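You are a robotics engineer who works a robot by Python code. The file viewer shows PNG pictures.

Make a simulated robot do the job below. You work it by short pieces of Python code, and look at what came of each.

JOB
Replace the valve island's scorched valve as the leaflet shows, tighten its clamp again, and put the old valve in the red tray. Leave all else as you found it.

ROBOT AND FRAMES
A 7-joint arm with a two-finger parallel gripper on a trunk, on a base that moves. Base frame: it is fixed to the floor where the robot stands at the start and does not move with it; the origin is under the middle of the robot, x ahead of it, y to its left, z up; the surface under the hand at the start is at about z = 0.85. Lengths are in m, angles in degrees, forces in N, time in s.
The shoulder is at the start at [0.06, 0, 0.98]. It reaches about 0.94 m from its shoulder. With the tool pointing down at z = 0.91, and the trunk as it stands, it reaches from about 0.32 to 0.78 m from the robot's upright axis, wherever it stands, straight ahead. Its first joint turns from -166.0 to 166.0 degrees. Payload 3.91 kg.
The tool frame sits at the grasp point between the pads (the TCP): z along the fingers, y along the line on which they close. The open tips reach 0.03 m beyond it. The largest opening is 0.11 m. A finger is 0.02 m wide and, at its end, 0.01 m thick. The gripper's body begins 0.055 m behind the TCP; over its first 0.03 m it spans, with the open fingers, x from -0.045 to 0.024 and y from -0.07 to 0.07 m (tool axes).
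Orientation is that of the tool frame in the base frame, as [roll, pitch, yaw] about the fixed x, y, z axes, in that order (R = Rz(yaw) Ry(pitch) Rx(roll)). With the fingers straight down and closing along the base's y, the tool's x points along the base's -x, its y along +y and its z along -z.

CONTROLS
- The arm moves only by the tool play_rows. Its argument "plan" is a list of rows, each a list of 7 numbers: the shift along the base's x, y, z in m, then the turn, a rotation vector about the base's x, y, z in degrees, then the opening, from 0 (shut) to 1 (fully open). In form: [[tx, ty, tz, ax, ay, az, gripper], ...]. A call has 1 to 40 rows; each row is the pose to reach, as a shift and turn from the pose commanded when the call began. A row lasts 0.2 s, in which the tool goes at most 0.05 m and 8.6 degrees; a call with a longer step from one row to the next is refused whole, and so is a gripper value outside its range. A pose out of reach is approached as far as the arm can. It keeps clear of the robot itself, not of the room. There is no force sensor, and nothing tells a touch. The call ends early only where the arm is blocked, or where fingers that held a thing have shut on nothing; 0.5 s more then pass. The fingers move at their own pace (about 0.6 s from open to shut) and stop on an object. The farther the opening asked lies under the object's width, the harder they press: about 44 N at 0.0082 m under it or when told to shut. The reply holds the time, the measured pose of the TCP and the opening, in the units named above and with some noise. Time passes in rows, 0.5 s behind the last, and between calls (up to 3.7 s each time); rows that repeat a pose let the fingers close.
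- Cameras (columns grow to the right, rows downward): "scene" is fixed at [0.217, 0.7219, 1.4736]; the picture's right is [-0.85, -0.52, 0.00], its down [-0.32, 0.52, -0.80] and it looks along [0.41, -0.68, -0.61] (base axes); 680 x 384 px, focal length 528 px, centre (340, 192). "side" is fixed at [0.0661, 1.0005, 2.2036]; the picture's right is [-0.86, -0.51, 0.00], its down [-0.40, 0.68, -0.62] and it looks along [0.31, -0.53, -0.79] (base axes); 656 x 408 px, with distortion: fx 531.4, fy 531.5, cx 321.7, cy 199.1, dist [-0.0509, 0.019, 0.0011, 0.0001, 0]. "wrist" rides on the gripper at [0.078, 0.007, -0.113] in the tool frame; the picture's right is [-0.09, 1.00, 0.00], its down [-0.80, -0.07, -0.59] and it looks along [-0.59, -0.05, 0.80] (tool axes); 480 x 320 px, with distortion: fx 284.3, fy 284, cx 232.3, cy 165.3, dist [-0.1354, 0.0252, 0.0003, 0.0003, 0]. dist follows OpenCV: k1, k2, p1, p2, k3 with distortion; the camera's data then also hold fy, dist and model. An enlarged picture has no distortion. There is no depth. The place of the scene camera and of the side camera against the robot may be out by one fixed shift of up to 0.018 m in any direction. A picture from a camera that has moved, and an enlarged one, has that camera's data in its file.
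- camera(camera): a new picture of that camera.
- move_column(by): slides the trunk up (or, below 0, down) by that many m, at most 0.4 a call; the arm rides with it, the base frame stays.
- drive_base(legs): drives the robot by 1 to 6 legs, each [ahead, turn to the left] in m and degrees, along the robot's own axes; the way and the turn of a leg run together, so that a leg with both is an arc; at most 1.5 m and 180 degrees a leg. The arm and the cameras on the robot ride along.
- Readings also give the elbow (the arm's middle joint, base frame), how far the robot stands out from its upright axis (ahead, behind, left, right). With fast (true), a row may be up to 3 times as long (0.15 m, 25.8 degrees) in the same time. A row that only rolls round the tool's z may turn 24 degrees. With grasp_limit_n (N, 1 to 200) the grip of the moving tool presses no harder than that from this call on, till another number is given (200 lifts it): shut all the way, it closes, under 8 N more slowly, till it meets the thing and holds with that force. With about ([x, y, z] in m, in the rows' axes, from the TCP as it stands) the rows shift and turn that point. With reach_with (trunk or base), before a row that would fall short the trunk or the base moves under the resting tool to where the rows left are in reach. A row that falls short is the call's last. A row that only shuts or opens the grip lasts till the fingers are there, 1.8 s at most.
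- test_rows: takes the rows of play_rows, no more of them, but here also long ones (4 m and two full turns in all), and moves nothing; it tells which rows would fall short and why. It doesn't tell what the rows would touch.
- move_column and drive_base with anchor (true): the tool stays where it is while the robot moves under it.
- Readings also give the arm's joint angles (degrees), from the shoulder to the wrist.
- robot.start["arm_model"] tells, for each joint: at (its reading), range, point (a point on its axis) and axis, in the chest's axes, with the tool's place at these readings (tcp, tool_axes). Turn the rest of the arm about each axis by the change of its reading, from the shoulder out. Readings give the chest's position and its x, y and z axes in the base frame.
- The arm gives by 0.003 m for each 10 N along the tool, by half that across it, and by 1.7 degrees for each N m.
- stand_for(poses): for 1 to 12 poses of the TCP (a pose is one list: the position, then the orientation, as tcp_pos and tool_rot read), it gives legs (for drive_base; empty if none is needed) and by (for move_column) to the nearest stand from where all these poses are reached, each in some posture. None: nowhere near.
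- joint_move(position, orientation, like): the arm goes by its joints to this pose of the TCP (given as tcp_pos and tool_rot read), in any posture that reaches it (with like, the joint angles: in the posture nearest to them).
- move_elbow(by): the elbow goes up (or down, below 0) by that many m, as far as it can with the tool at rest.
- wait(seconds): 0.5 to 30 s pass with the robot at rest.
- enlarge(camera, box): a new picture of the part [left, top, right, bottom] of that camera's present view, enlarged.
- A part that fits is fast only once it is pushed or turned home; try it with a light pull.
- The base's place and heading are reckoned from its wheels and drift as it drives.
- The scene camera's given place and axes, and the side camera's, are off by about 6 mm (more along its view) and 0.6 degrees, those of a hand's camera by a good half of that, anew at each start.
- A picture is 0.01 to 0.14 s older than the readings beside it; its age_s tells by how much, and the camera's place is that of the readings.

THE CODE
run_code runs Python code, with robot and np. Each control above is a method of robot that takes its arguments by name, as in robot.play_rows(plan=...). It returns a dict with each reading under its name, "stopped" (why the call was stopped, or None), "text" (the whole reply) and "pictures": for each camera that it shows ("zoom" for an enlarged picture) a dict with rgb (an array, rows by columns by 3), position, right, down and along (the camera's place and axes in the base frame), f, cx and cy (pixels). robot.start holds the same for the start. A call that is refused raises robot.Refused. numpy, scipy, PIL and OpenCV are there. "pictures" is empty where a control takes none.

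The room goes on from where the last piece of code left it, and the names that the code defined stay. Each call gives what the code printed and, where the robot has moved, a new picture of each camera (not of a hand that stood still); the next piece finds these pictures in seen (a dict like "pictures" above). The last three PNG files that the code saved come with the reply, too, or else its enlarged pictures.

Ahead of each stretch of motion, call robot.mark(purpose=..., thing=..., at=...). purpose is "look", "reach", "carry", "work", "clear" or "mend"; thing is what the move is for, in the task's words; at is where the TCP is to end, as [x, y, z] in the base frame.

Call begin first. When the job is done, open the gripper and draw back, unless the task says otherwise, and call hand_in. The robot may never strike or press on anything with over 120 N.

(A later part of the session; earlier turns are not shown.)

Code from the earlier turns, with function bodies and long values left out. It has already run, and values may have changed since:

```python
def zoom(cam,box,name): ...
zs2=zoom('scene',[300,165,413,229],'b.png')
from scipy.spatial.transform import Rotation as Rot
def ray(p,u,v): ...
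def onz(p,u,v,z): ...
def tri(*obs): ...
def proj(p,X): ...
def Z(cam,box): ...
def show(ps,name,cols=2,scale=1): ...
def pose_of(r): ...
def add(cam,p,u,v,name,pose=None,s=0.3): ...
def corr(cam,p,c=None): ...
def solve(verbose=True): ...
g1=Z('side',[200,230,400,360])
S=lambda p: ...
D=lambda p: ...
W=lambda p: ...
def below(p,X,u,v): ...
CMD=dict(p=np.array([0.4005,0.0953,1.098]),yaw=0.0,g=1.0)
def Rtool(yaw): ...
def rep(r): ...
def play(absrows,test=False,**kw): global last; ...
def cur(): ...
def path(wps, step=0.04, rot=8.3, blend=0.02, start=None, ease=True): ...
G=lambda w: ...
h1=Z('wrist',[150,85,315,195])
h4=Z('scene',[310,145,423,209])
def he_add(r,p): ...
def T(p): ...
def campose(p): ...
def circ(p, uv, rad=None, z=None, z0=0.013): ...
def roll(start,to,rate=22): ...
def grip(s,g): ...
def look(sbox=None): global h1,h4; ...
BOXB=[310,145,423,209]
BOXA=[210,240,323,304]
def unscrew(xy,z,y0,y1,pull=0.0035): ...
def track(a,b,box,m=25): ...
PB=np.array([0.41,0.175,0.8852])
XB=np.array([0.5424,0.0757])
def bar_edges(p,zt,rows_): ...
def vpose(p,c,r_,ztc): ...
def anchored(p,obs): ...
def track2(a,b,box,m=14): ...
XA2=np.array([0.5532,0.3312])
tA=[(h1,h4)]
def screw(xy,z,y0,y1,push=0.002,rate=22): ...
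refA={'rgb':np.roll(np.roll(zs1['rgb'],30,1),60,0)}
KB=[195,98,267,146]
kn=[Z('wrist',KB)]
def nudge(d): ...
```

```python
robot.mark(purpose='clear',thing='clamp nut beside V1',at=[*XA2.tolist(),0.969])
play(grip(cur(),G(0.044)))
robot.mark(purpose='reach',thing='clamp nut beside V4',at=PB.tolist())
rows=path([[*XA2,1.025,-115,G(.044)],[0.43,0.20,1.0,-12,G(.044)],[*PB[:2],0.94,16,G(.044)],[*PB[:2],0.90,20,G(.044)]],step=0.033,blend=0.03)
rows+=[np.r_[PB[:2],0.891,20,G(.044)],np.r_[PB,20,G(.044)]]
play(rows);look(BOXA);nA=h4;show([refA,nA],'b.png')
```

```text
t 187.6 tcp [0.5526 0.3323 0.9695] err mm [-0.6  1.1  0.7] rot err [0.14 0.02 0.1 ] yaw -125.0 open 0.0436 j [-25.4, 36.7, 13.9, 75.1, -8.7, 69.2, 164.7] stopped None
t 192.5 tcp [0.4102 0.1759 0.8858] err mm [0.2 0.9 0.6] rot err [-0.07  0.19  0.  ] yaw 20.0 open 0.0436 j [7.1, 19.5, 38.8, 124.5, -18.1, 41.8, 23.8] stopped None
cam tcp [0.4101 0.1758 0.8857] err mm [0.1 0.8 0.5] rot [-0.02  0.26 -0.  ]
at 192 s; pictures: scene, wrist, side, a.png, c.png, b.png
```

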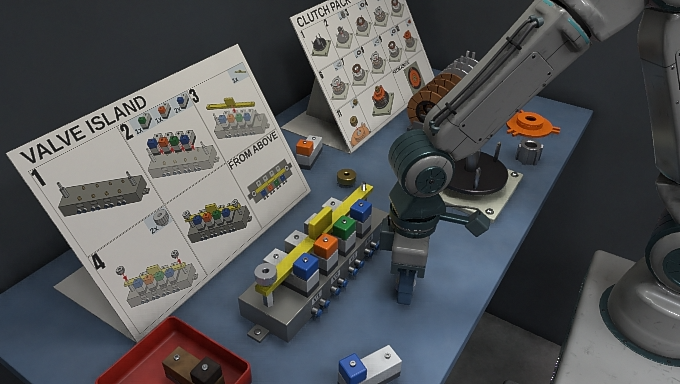

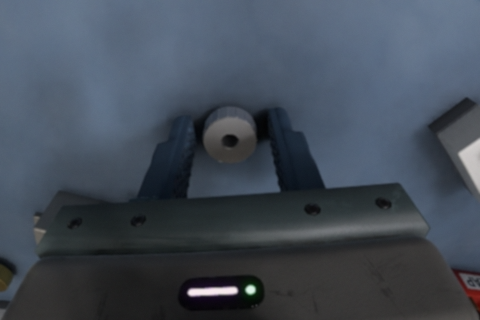

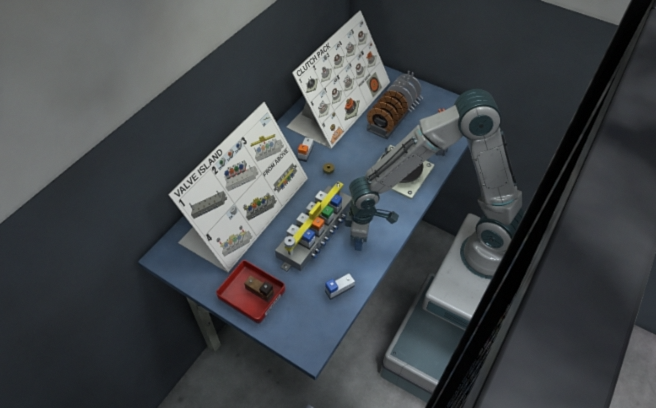

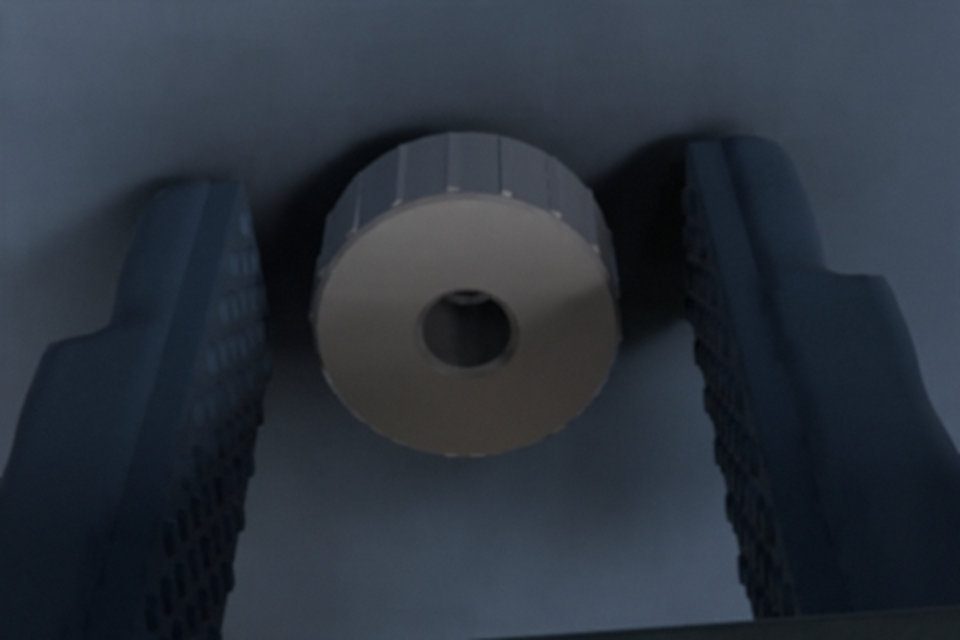

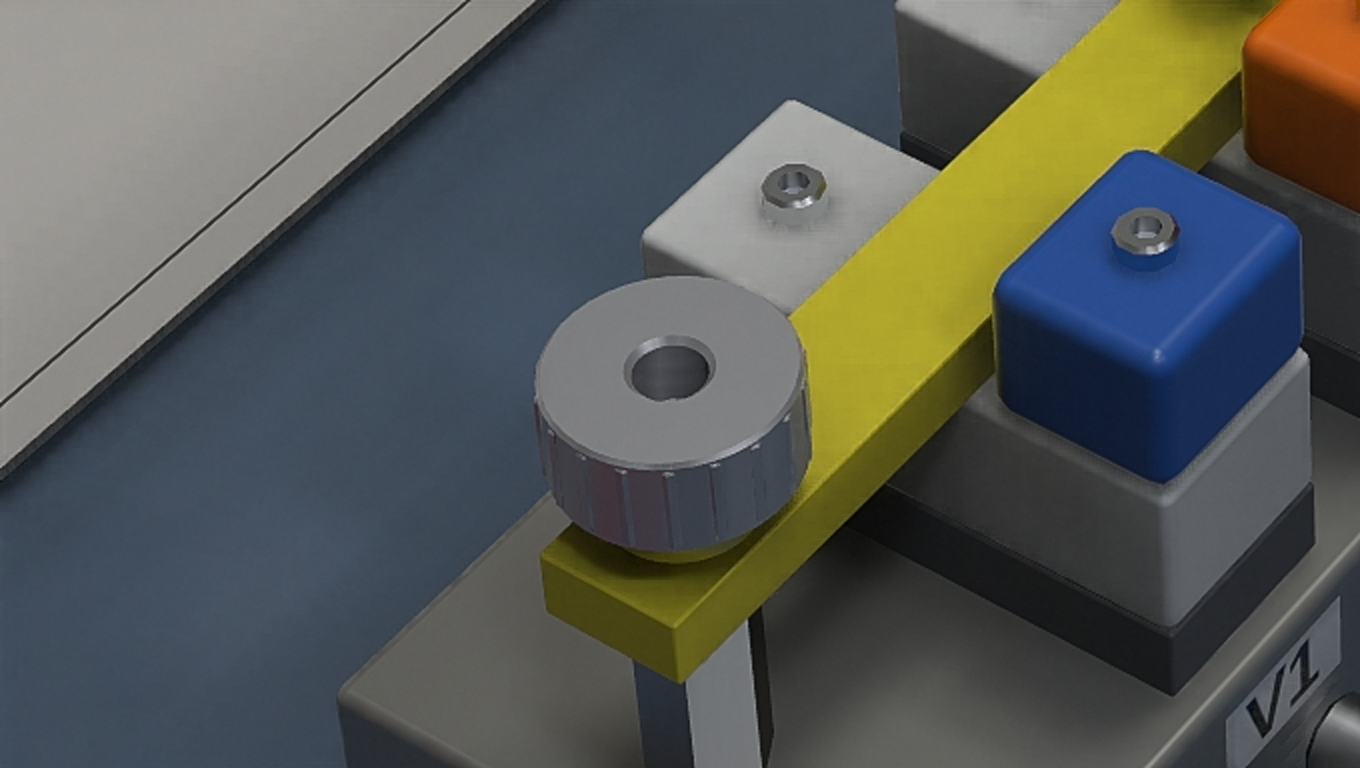

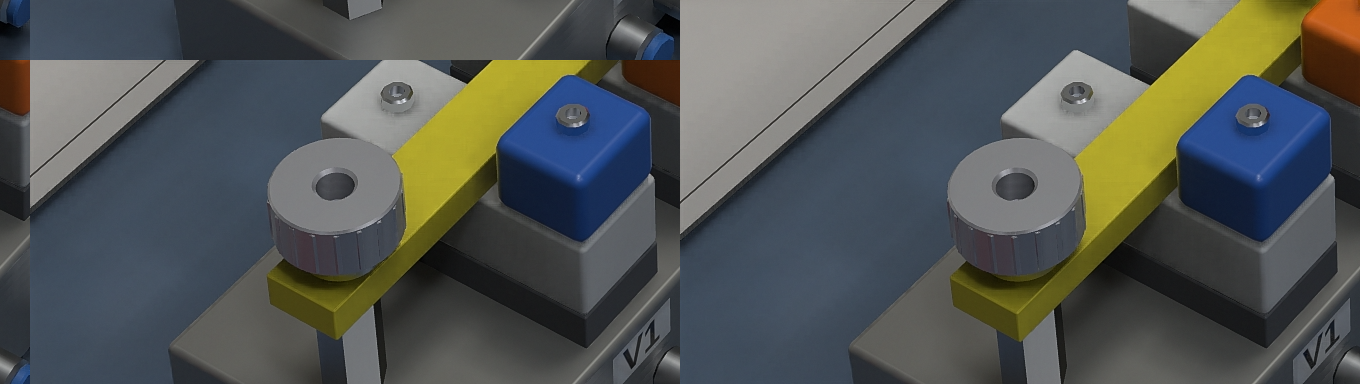

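```python
play(grip(cur(),0))
robot.mark(purpose='carry',thing='clamp nut beside V4',at=[*XB.tolist(),0.974])
xb=XB+np.array([0.0008,0.0002]);YB=155
rows=path([[*PB[:2],0.985,45,0],[0.46,0.135,1.02,90,0],[*xb,1.02,YB-5,0],[*xb,0.995,YB,0]],step=0.03,blend=0.025)+[np.r_[xb,0.9865,YB,0]]
play(rows);look(BOXB)
```

```text
t 193.5 tcp [0.4101 0.176  0.8855] err mm [0.1 1.  0.3] rot err [-0.1   0.28  0.  ] yaw 20.0 open 0.0286 j [7.0, 19.5, 38.7, 124.5, -18.1, 41.8, 23.9] stopped None
t 197.8 tcp [0.5427 0.076  0.9876] err mm [-0.5  0.1  1.1] rot err [ 0.36 -0.17 -0.3 ] yaw 155.0 open 0.0286 j [35.8, 31.8, 61.8, 98.9, -29.9, 67.6, -120.5] stopped None
cam tcp [0.5436 0.0757 0.9873] err mm [ 0.4 -0.2  0.8] rot [ 0.2  -0.07 -0.24]
at 198 s; pictures: scene, wrist, side, a.png, c.png
```

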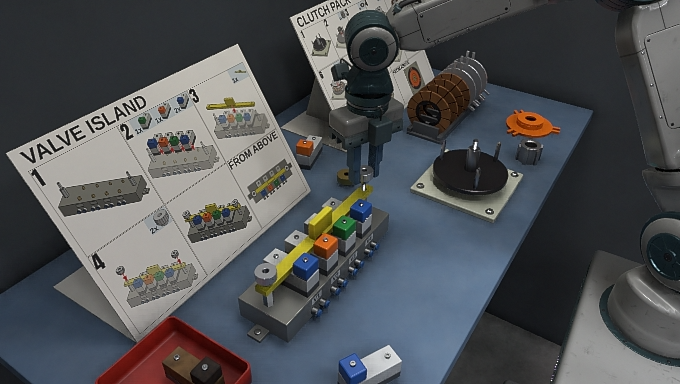

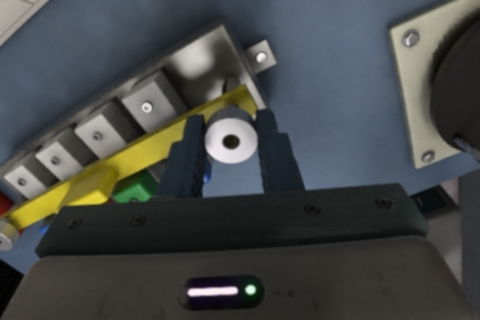

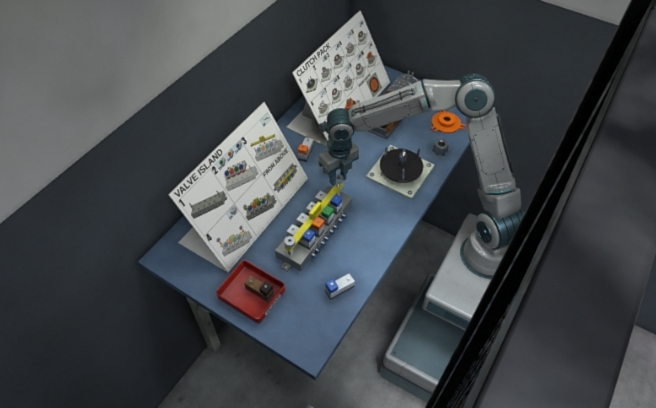

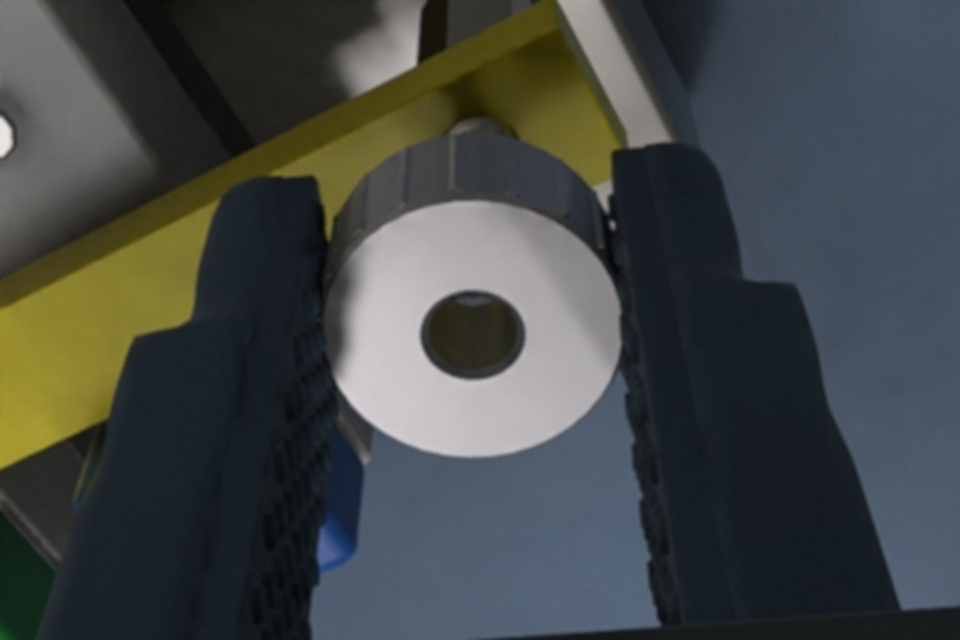

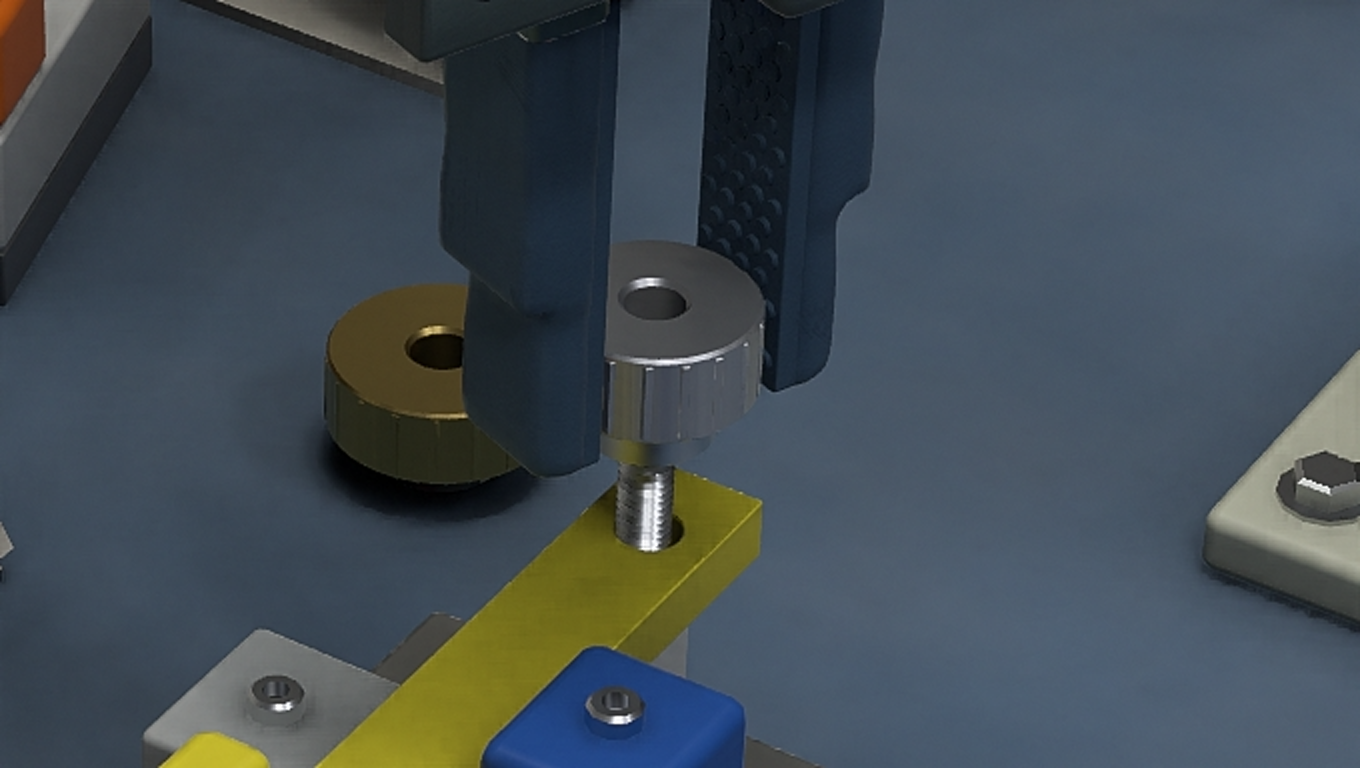

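```python
axB=onz(S(zs2),384,79,0.9556);print('axis',axB,'stud top',below(S(h4),axB,647/2,447/2))
for zz in (0.972,0.973,0.974): print(zz,onz(S(h4),654/2,298/2,zz)-axB)
t,R=campose(h1)
n=onz(T(h1),473/2,335/2,0.0128)
for dz in (0.0165,0.0175,0.0185):
    s_=onz(T(h1),479/2,118/2,0.0128+0.022+dz)-[0.004,0,0];print(dz,'nut-stud',R@(n-s_))
show([Z('wrist',[195,90,267,138])],'a.png',scale=2)
```

```text
axis [0.5422 0.0768 0.9556] stud top [0.542  0.0767 0.9472]
0.972 [ 0.0002 -0.0007  0.0164]
0.973 [-0.0004  0.0005  0.0174]
0.974 [-0.0011  0.0018  0.0184]
0.0165 nut-stud [-0.0001  0.0013  0.0385]
0.0175 nut-stud [0.0003 0.0011 0.0395]
0.0185 nut-stud [0.0007 0.0008 0.0405]
at 198 s; pictures: a.png
```

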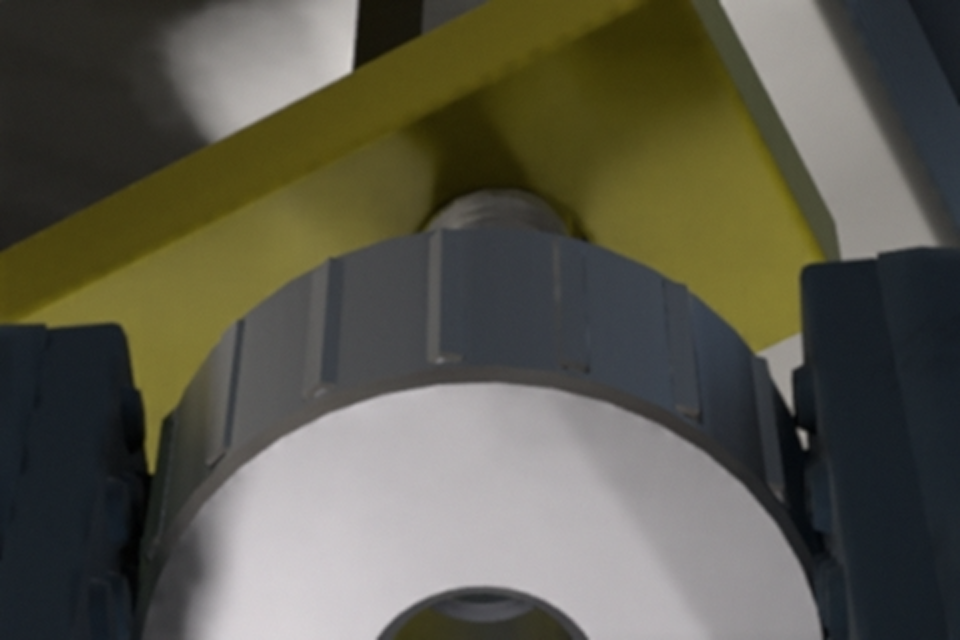

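```python
prev=h4
xb=xb+np.array([0.0002,-0.0007])
play([np.r_[xb,z,YB,0] for z in (0.9845,0.982,0.979,0.976,0.973)]);look(BOXB)
d=track2(prev,h4,[308,125,378,215],m=45);print(d)
if 30<d[1]<42 and d[2]>.8:
    XB2=np.array([0.5426,0.0757])
    robot.mark(purpose='work',thing='clamp nut beside V4',at=[*XB2.tolist(),0.969])
    hB0=h4
    rows=[np.r_[XB2,0.9715,YB-8,0]];rows+=roll(rows[-1],-150)
    play(rows);look(BOXB);tB=[(h1,h4)]
    screw(XB2,0.973,160,-152);look(BOXB);tB.append((h1,h4))
    show([hB0,tB[0][1],tB[1][1]],'b.png');print(track2(tB[0][1],tB[1][1],[366,180,388,250]))
```

```text
t 199.0 tcp [0.5436 0.0773 0.9749] err mm [0.2 2.1 1.9] rot err [ 0.05 -0.13 -0.2 ] yaw 155.0 open 0.0285 j [35.4, 32.5, 61.0, 100.0, -30.9, 66.0, -119.9] stopped None
cam tcp [0.5428 0.0764 0.9735] err mm [-0.6  1.2  0.5] rot [ 0.18 -0.06 -0.3 ]
[-1.8231 36.0415  0.953 ]
t 202.6 tcp [0.5438 0.0763 0.9745] err mm [1.2 0.6 3. ] rot err [ 0.27 -0.07  0.3 ] yaw -150.0 open 0.0284 j [-10.6, 20.4, -2.2, 100.0, 1.2, 59.4, 157.6] stopped None
cam tcp [0.5423 0.0768 0.9732] err mm [-0.3  1.1  1.7] rot [ 0.23 -0.02  0.41]
t 210.7 tcp [0.5417 0.0754 0.9726] err mm [-0.9 -0.3  1.6] rot err [-0.18 -0.09 -0.2 ] yaw -152.0 open 0.0284 j [-12.0, 20.5, -3.7, 100.1, 1.3, 59.4, 160.1] stopped None
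cam tcp [0.5417 0.0767 0.9727] err mm [-0.9  1.   1.7] rot [-0.12 -0.02 -0.18]
[-0.7578  3.9508  0.6967]
at 211 s; pictures: scene, wrist, side, a.png, c.png, b.png
```

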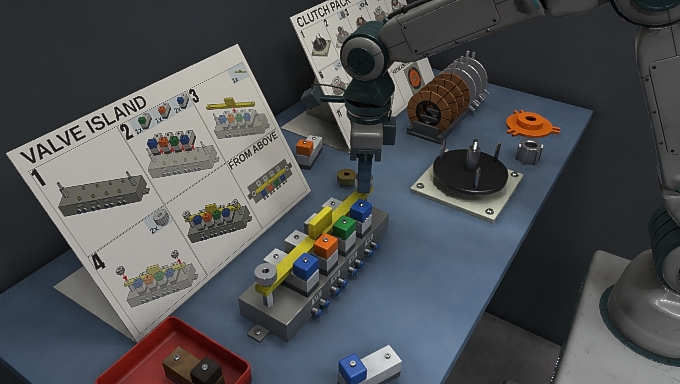

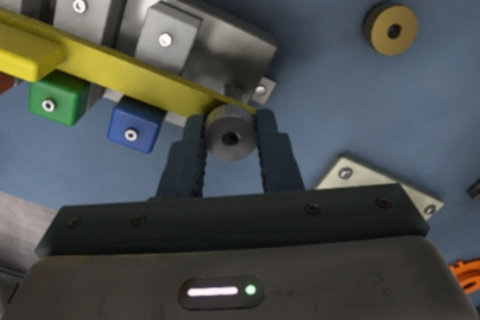

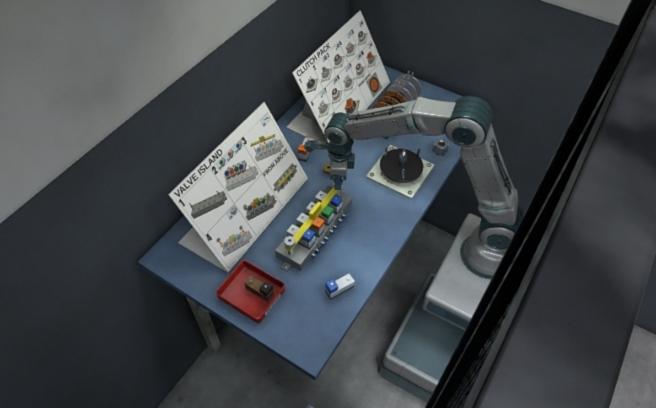

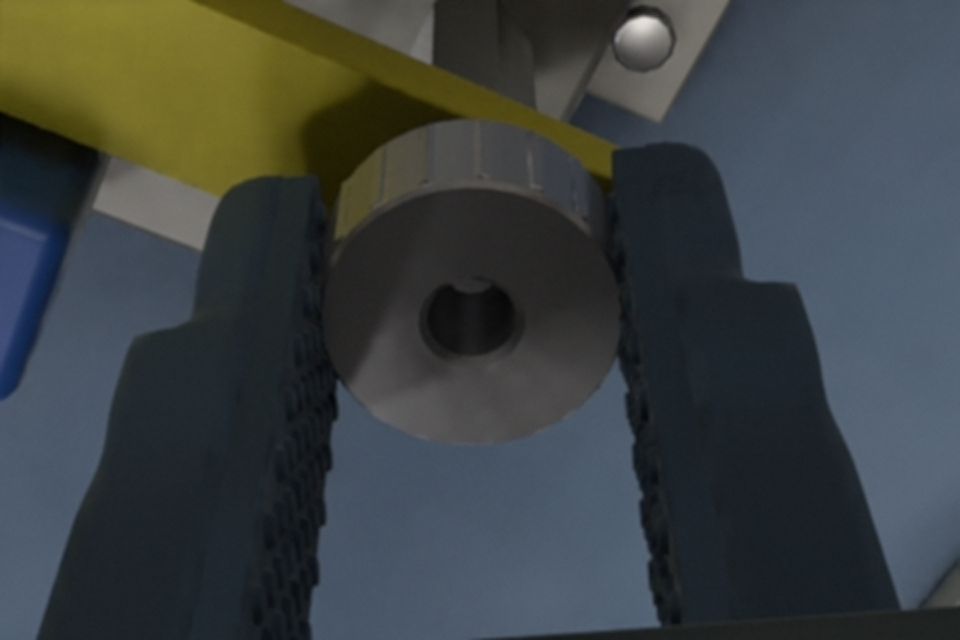

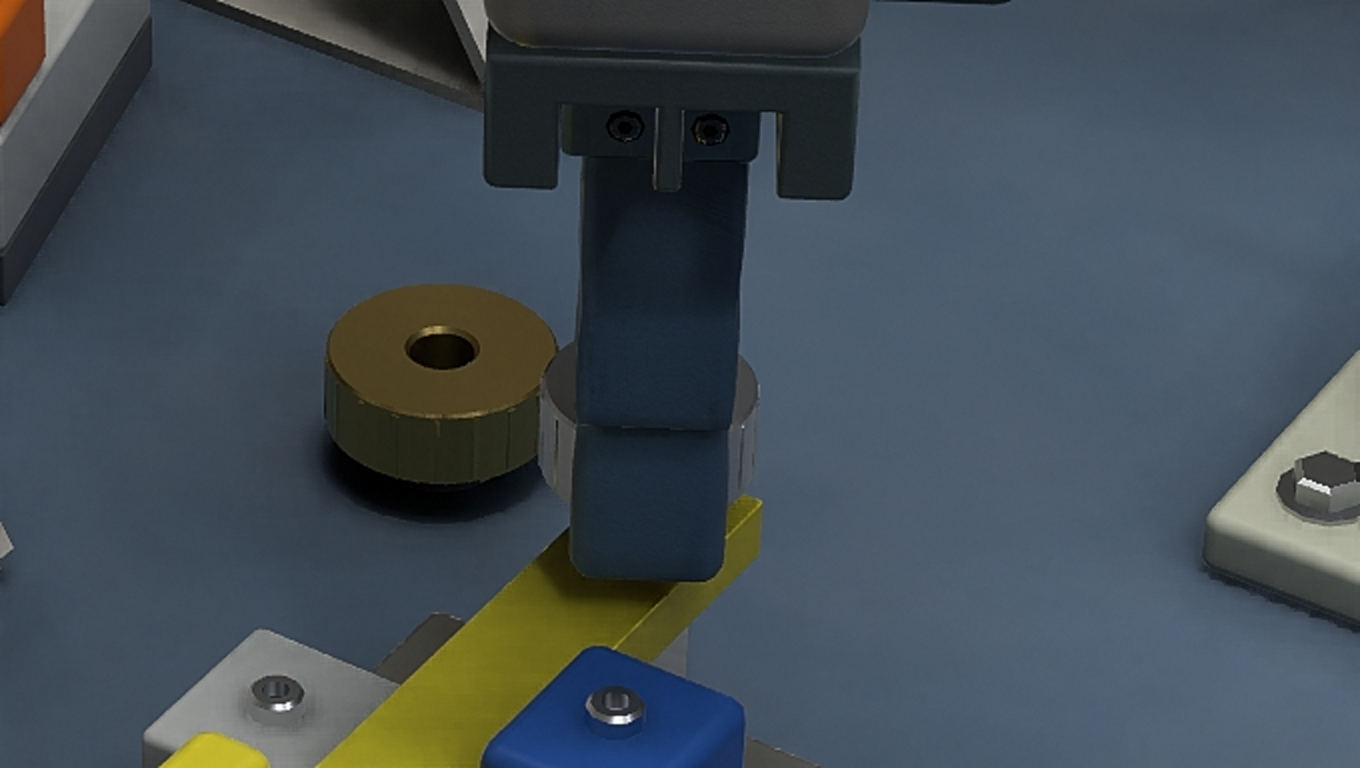

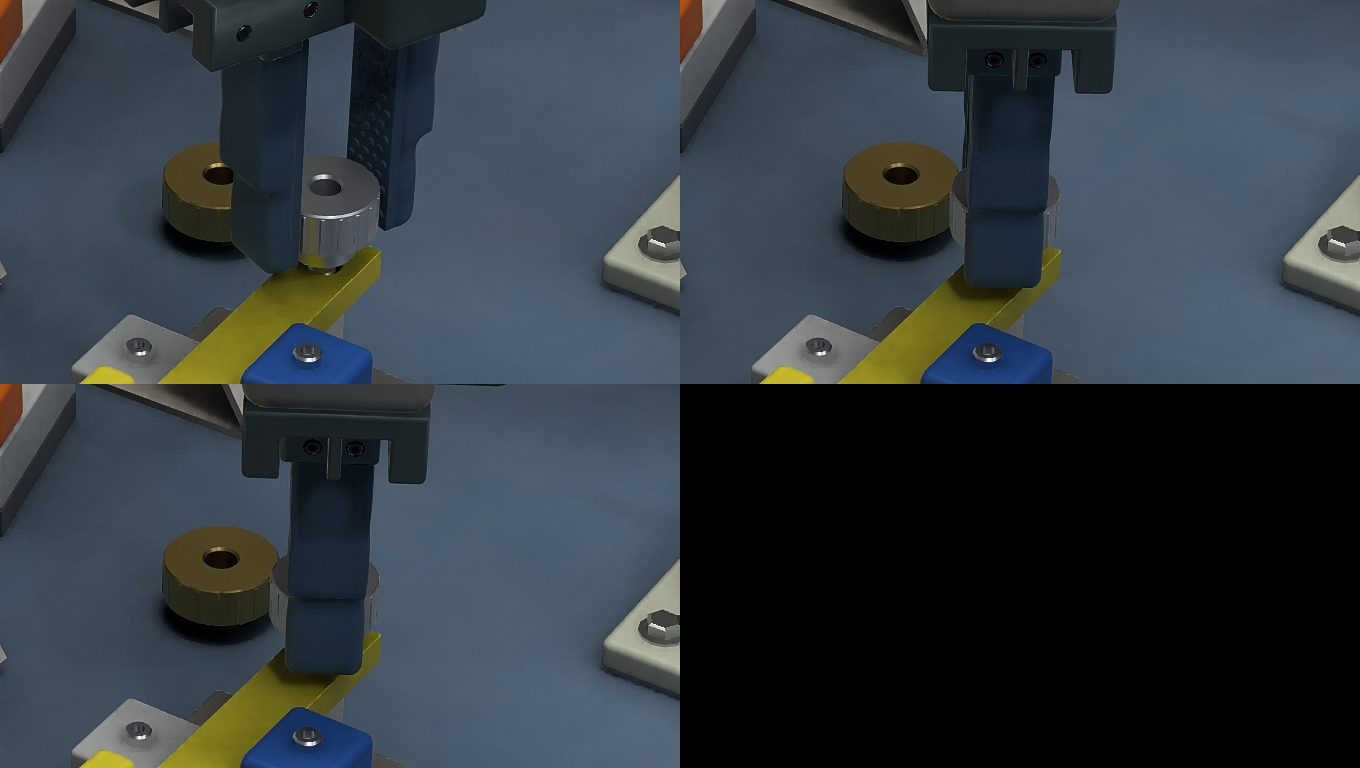

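```python
for z in (0.9718,0.9707):
    screw(XB2,z,160,-152,push=0.0015);look(BOXB);tB.append((h1,h4));print(track2(tB[-2][1],tB[-1][1],[368,180,388,245]))
screw(XB2,0.9696,160,-40,push=0.0012);look(BOXB);tB.append((h1,h4))
kn=[Z('wrist',KB)]
refB={'rgb':np.roll(np.roll(zs2['rgb'],-60,1),120,0)}
show([refB,h4],'b.png')
nudge(-42);nudge(-14);show(kn,'a.png',cols=3)
```

```text
t 218.8 tcp [0.5426 0.0752 0.9719] err mm [ 0.  -0.5  1.6] rot err [-0.18  0.13 -0.3 ] yaw -152.0 open 0.0284 j [-13.1, 20.6, -5.1, 100.3, 1.9, 59.3, 159.6] stopped None
cam tcp [0.5424 0.0765 0.9692] err mm [-0.2  0.8 -1.1] rot [-0.14  0.09 -0.27]
[0.0659 3.5092 0.683 ]
t 226.9 tcp [0.5428 0.0754 0.9714] err mm [ 0.2 -0.3  2.2] rot err [-0.13 -0.18 -0.4 ] yaw -152.0 open 0.0284 j [-12.0, 20.5, -3.7, 100.5, 1.4, 58.9, 160.1] stopped None
cam tcp [0.5429 0.0751 0.9708] err mm [ 0.3 -0.6  1.6] rot [-0.11 -0.18 -0.38]
[-0.3062  2.7978  0.8064]
t 233.9 tcp [0.5423 0.0764 0.9691] err mm [-0.3  0.7  0.7] rot err [ 0.15 -0.13 -0.  ] yaw -40.0 open 0.0284 j [3.4, 21.2, 15.5, 100.4, -6.3, 59.1, 54.3] stopped None
cam tcp [0.5423 0.0761 0.9713] err mm [-0.3  0.4  2.9] rot [ 0.13 -0.22 -0.06]
t 236.0 tcp [0.5421 0.0767 0.9688] err mm [-0.5  1.   0.4] rot err [-0.18 -0.13  0.2 ] yaw -82.0 open 0.0286 j [-3.5, 20.7, 7.0, 100.4, -3.1, 59.0, 93.5] stopped None
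t 236.9 tcp [0.5437 0.0763 0.9689] err mm [1.1 0.6 0.5] rot err [ 0.29 -0.13  0.5 ] yaw -96.0 open 0.0284 j [-5.4, 20.6, 4.3, 100.5, -1.6, 58.8, 105.8] stopped None
at 237 s; pictures: scene, wrist, side, c.png, b.png, a.png
```

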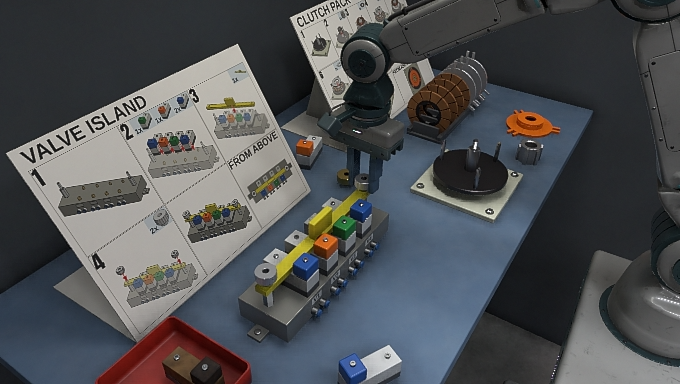

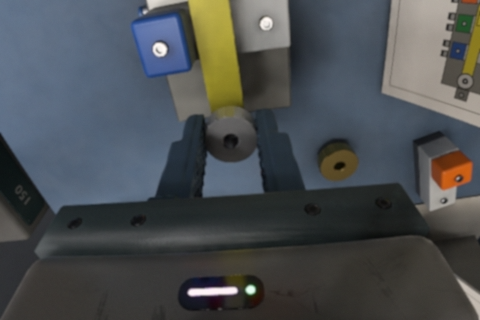

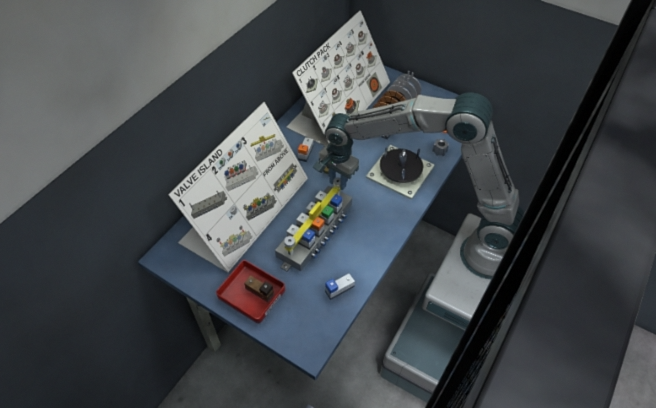

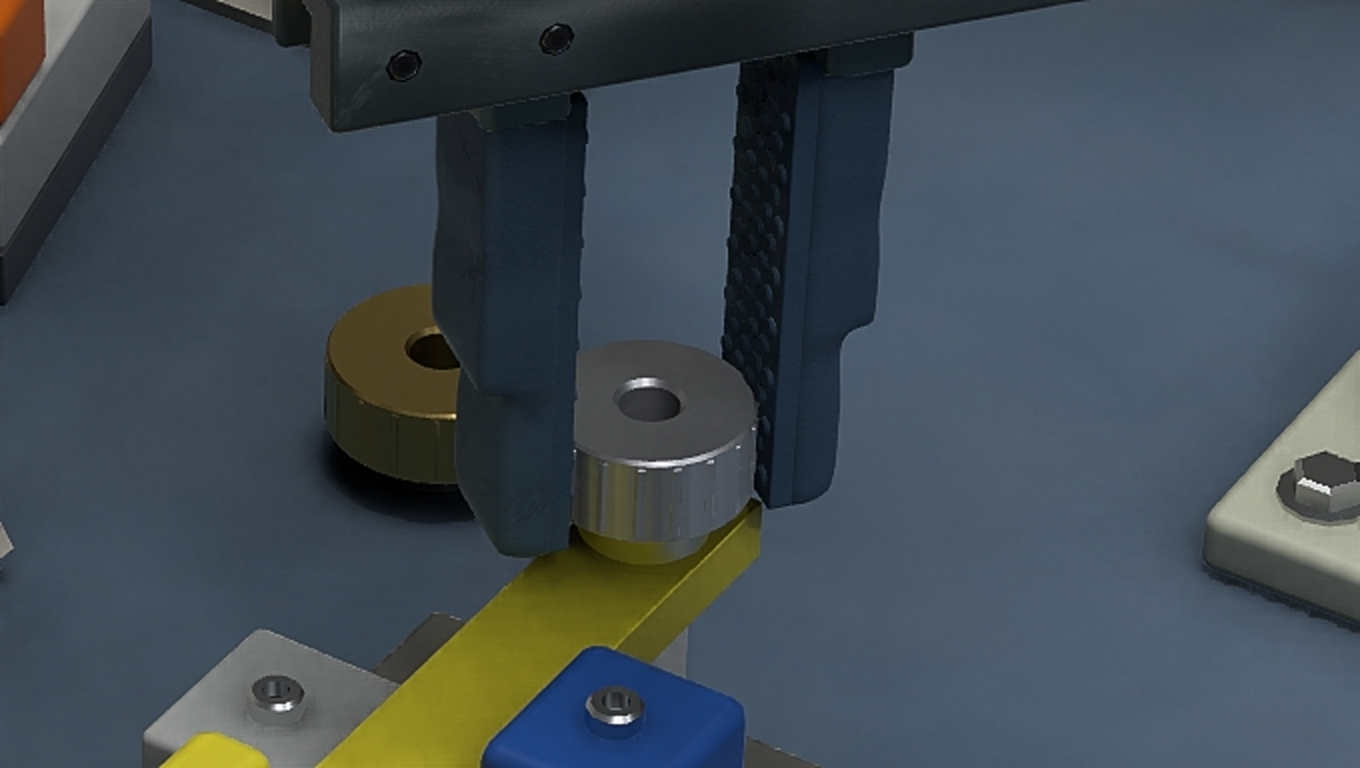

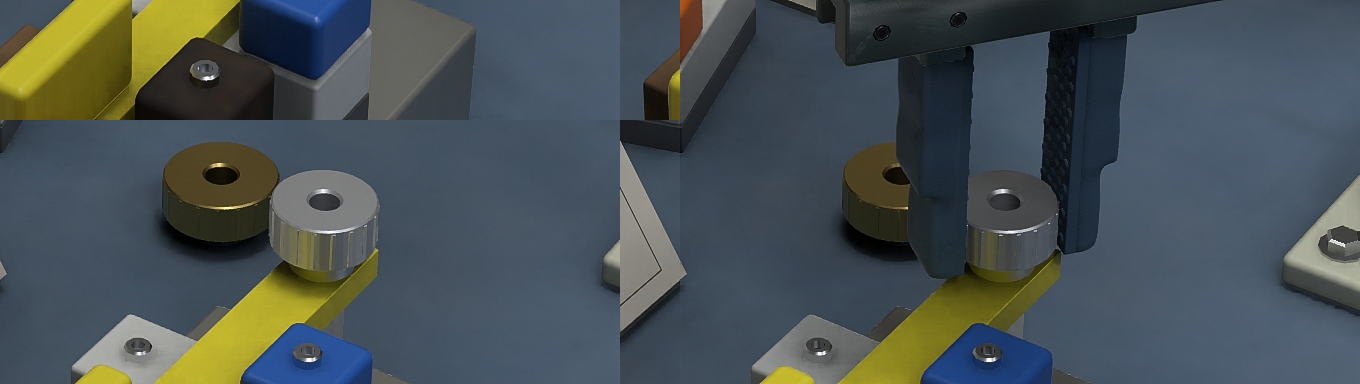

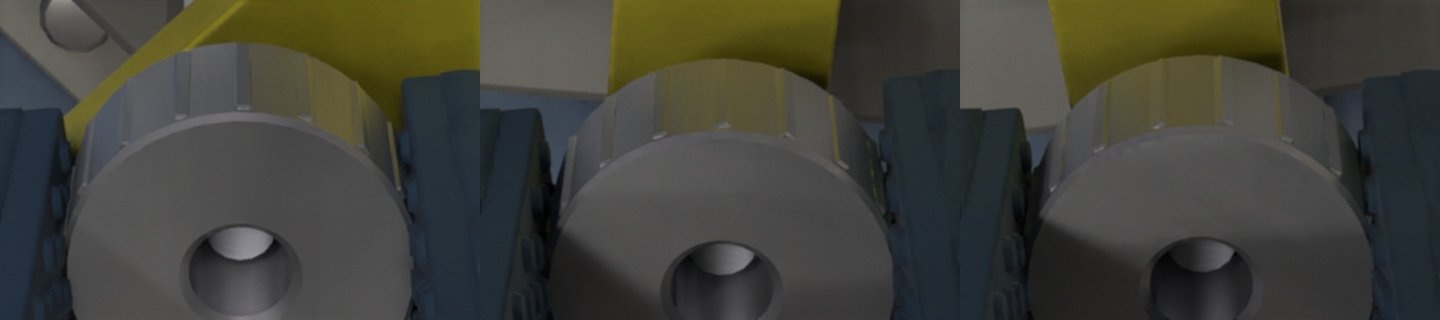

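```python
robot.mark(purpose='clear',thing='clamp nut beside V4',at=[0.47,0.06,1.10])
rows=grip(cur(),G(0.046))
rows+=path([[*XB2,1.01,CMD['yaw'],G(.046)],[*XB2,1.05,CMD['yaw'],G(.07)],[0.47,0.06,1.10,CMD['yaw'],1.0]],start=rows[-1],step=0.03,blend=0.03)
play(rows)
fa=Z('scene',[225,160,405,350]);fb=Z('side',[200,230,400,360]);fA=Z('scene',BOXA);fB=Z('scene',BOXB)
show([fa],'a.png',scale=2);show([refA,fA,refB,fB],'b.png')
show([robot.start['pictures']['side'],robot.camera(camera='side')['pictures']['side'],g1,fb],'c.png')
```

```text
t 239.2 tcp [0.469  0.0602 1.1007] err mm [-1.   0.2  0.7] rot err [ 0.08 -0.21 -0.  ] yaw -96.0 open 0.1098 j [-4.9, 4.1, 3.5, 100.5, -0.1, 75.2, 104.4] stopped None
at 239 s; pictures: scene, wrist, side, a.png, b.png, c.png
```

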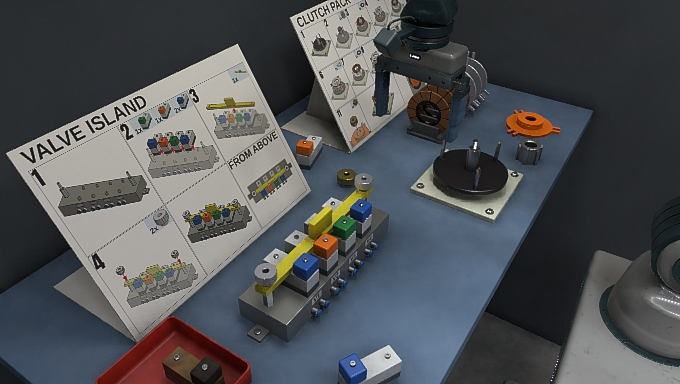

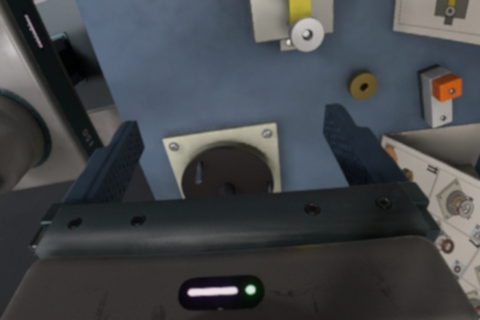

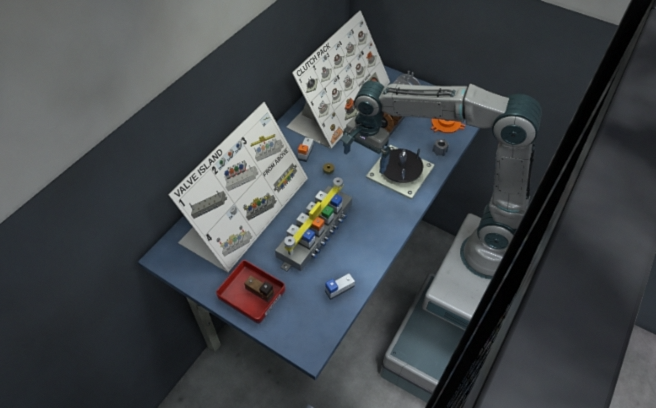

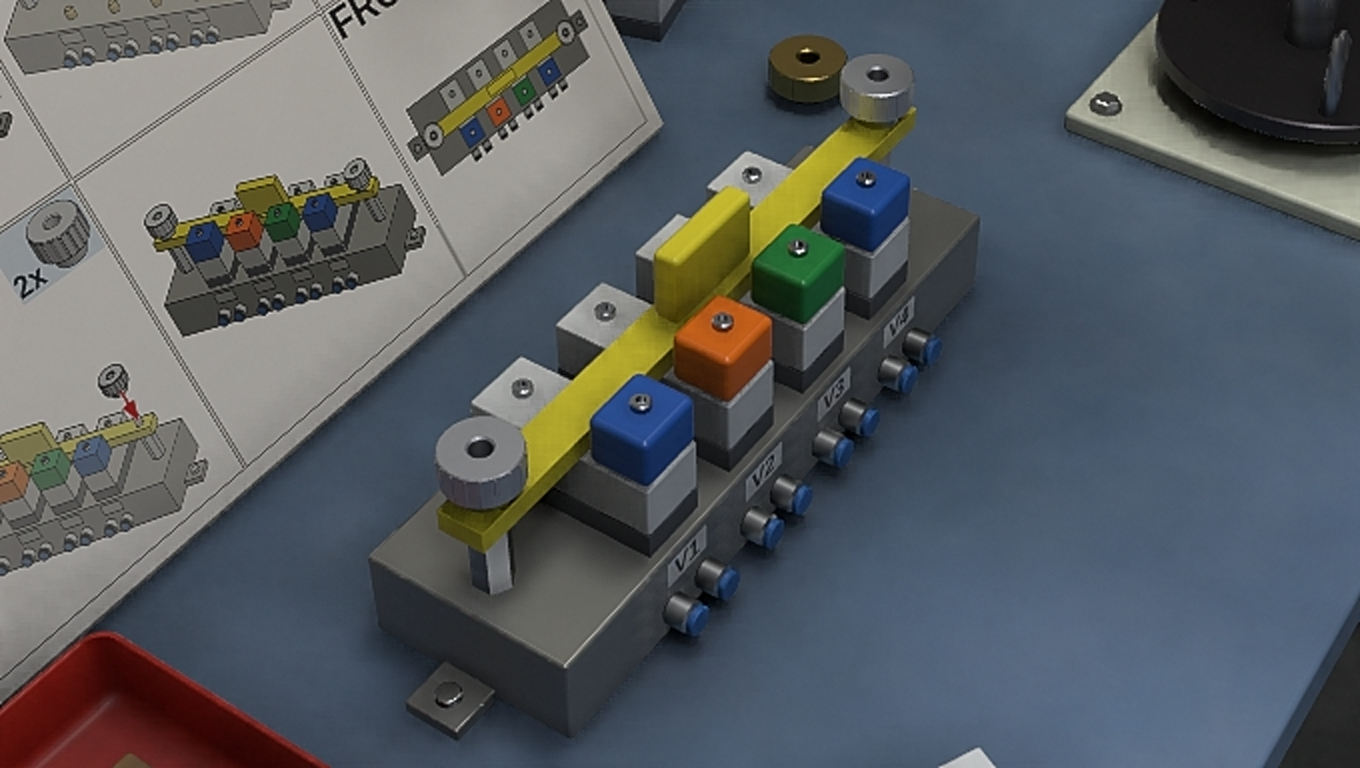

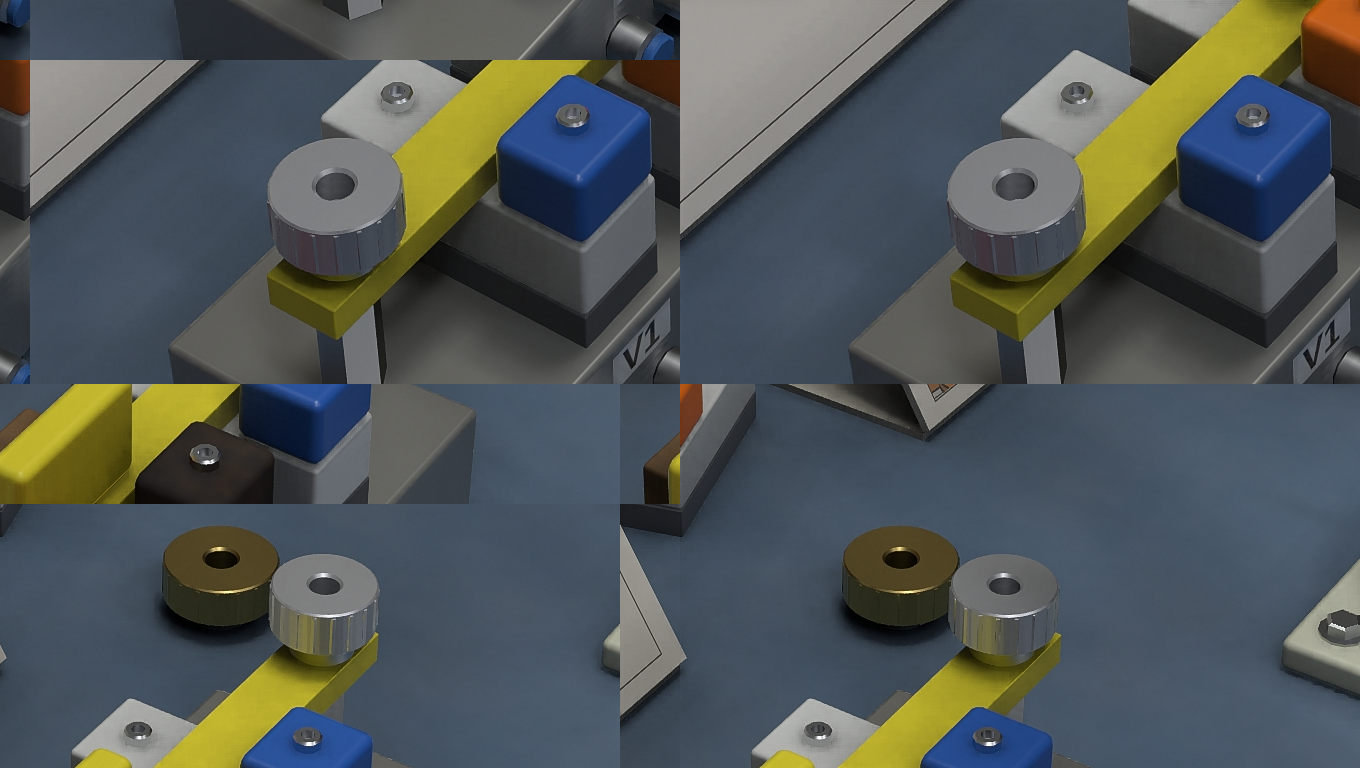

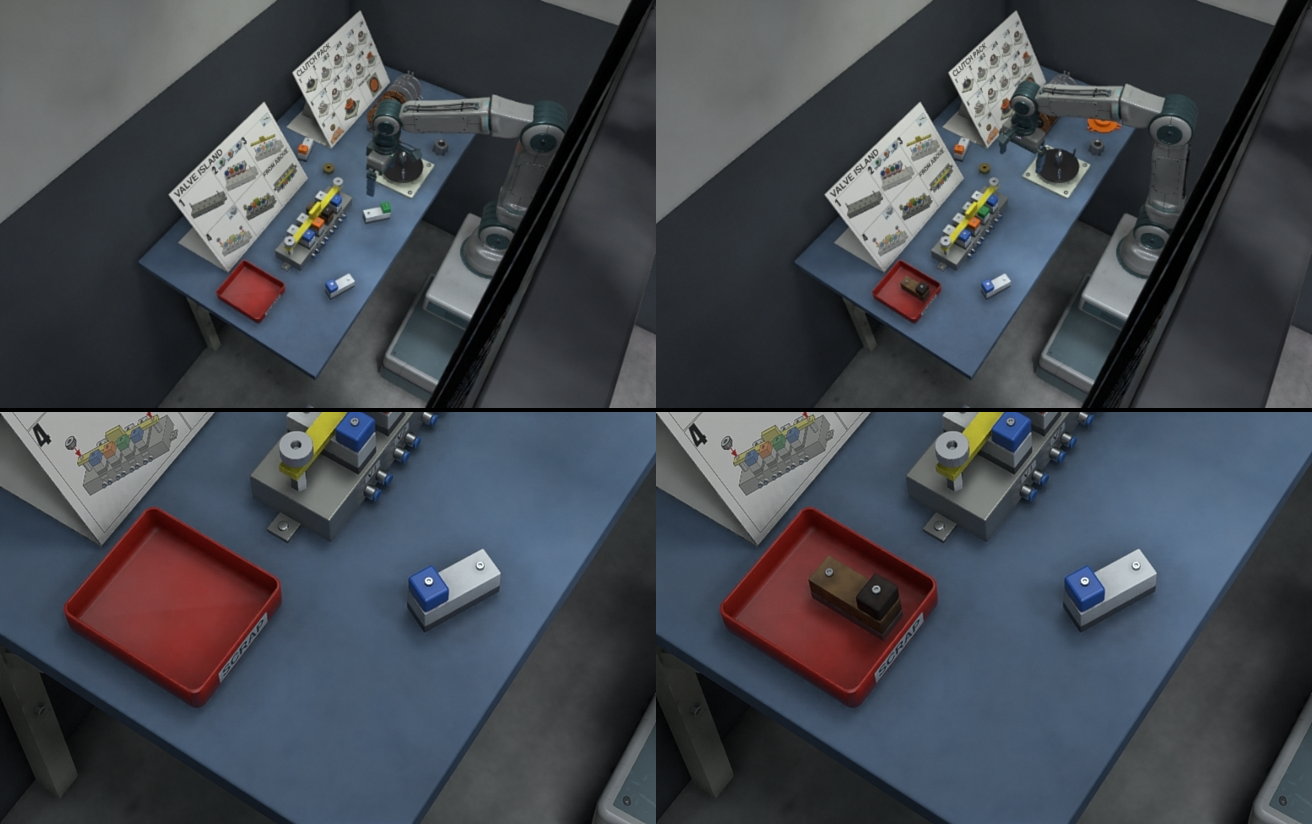

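Request:
hand_in()

```text
Handed in.
```

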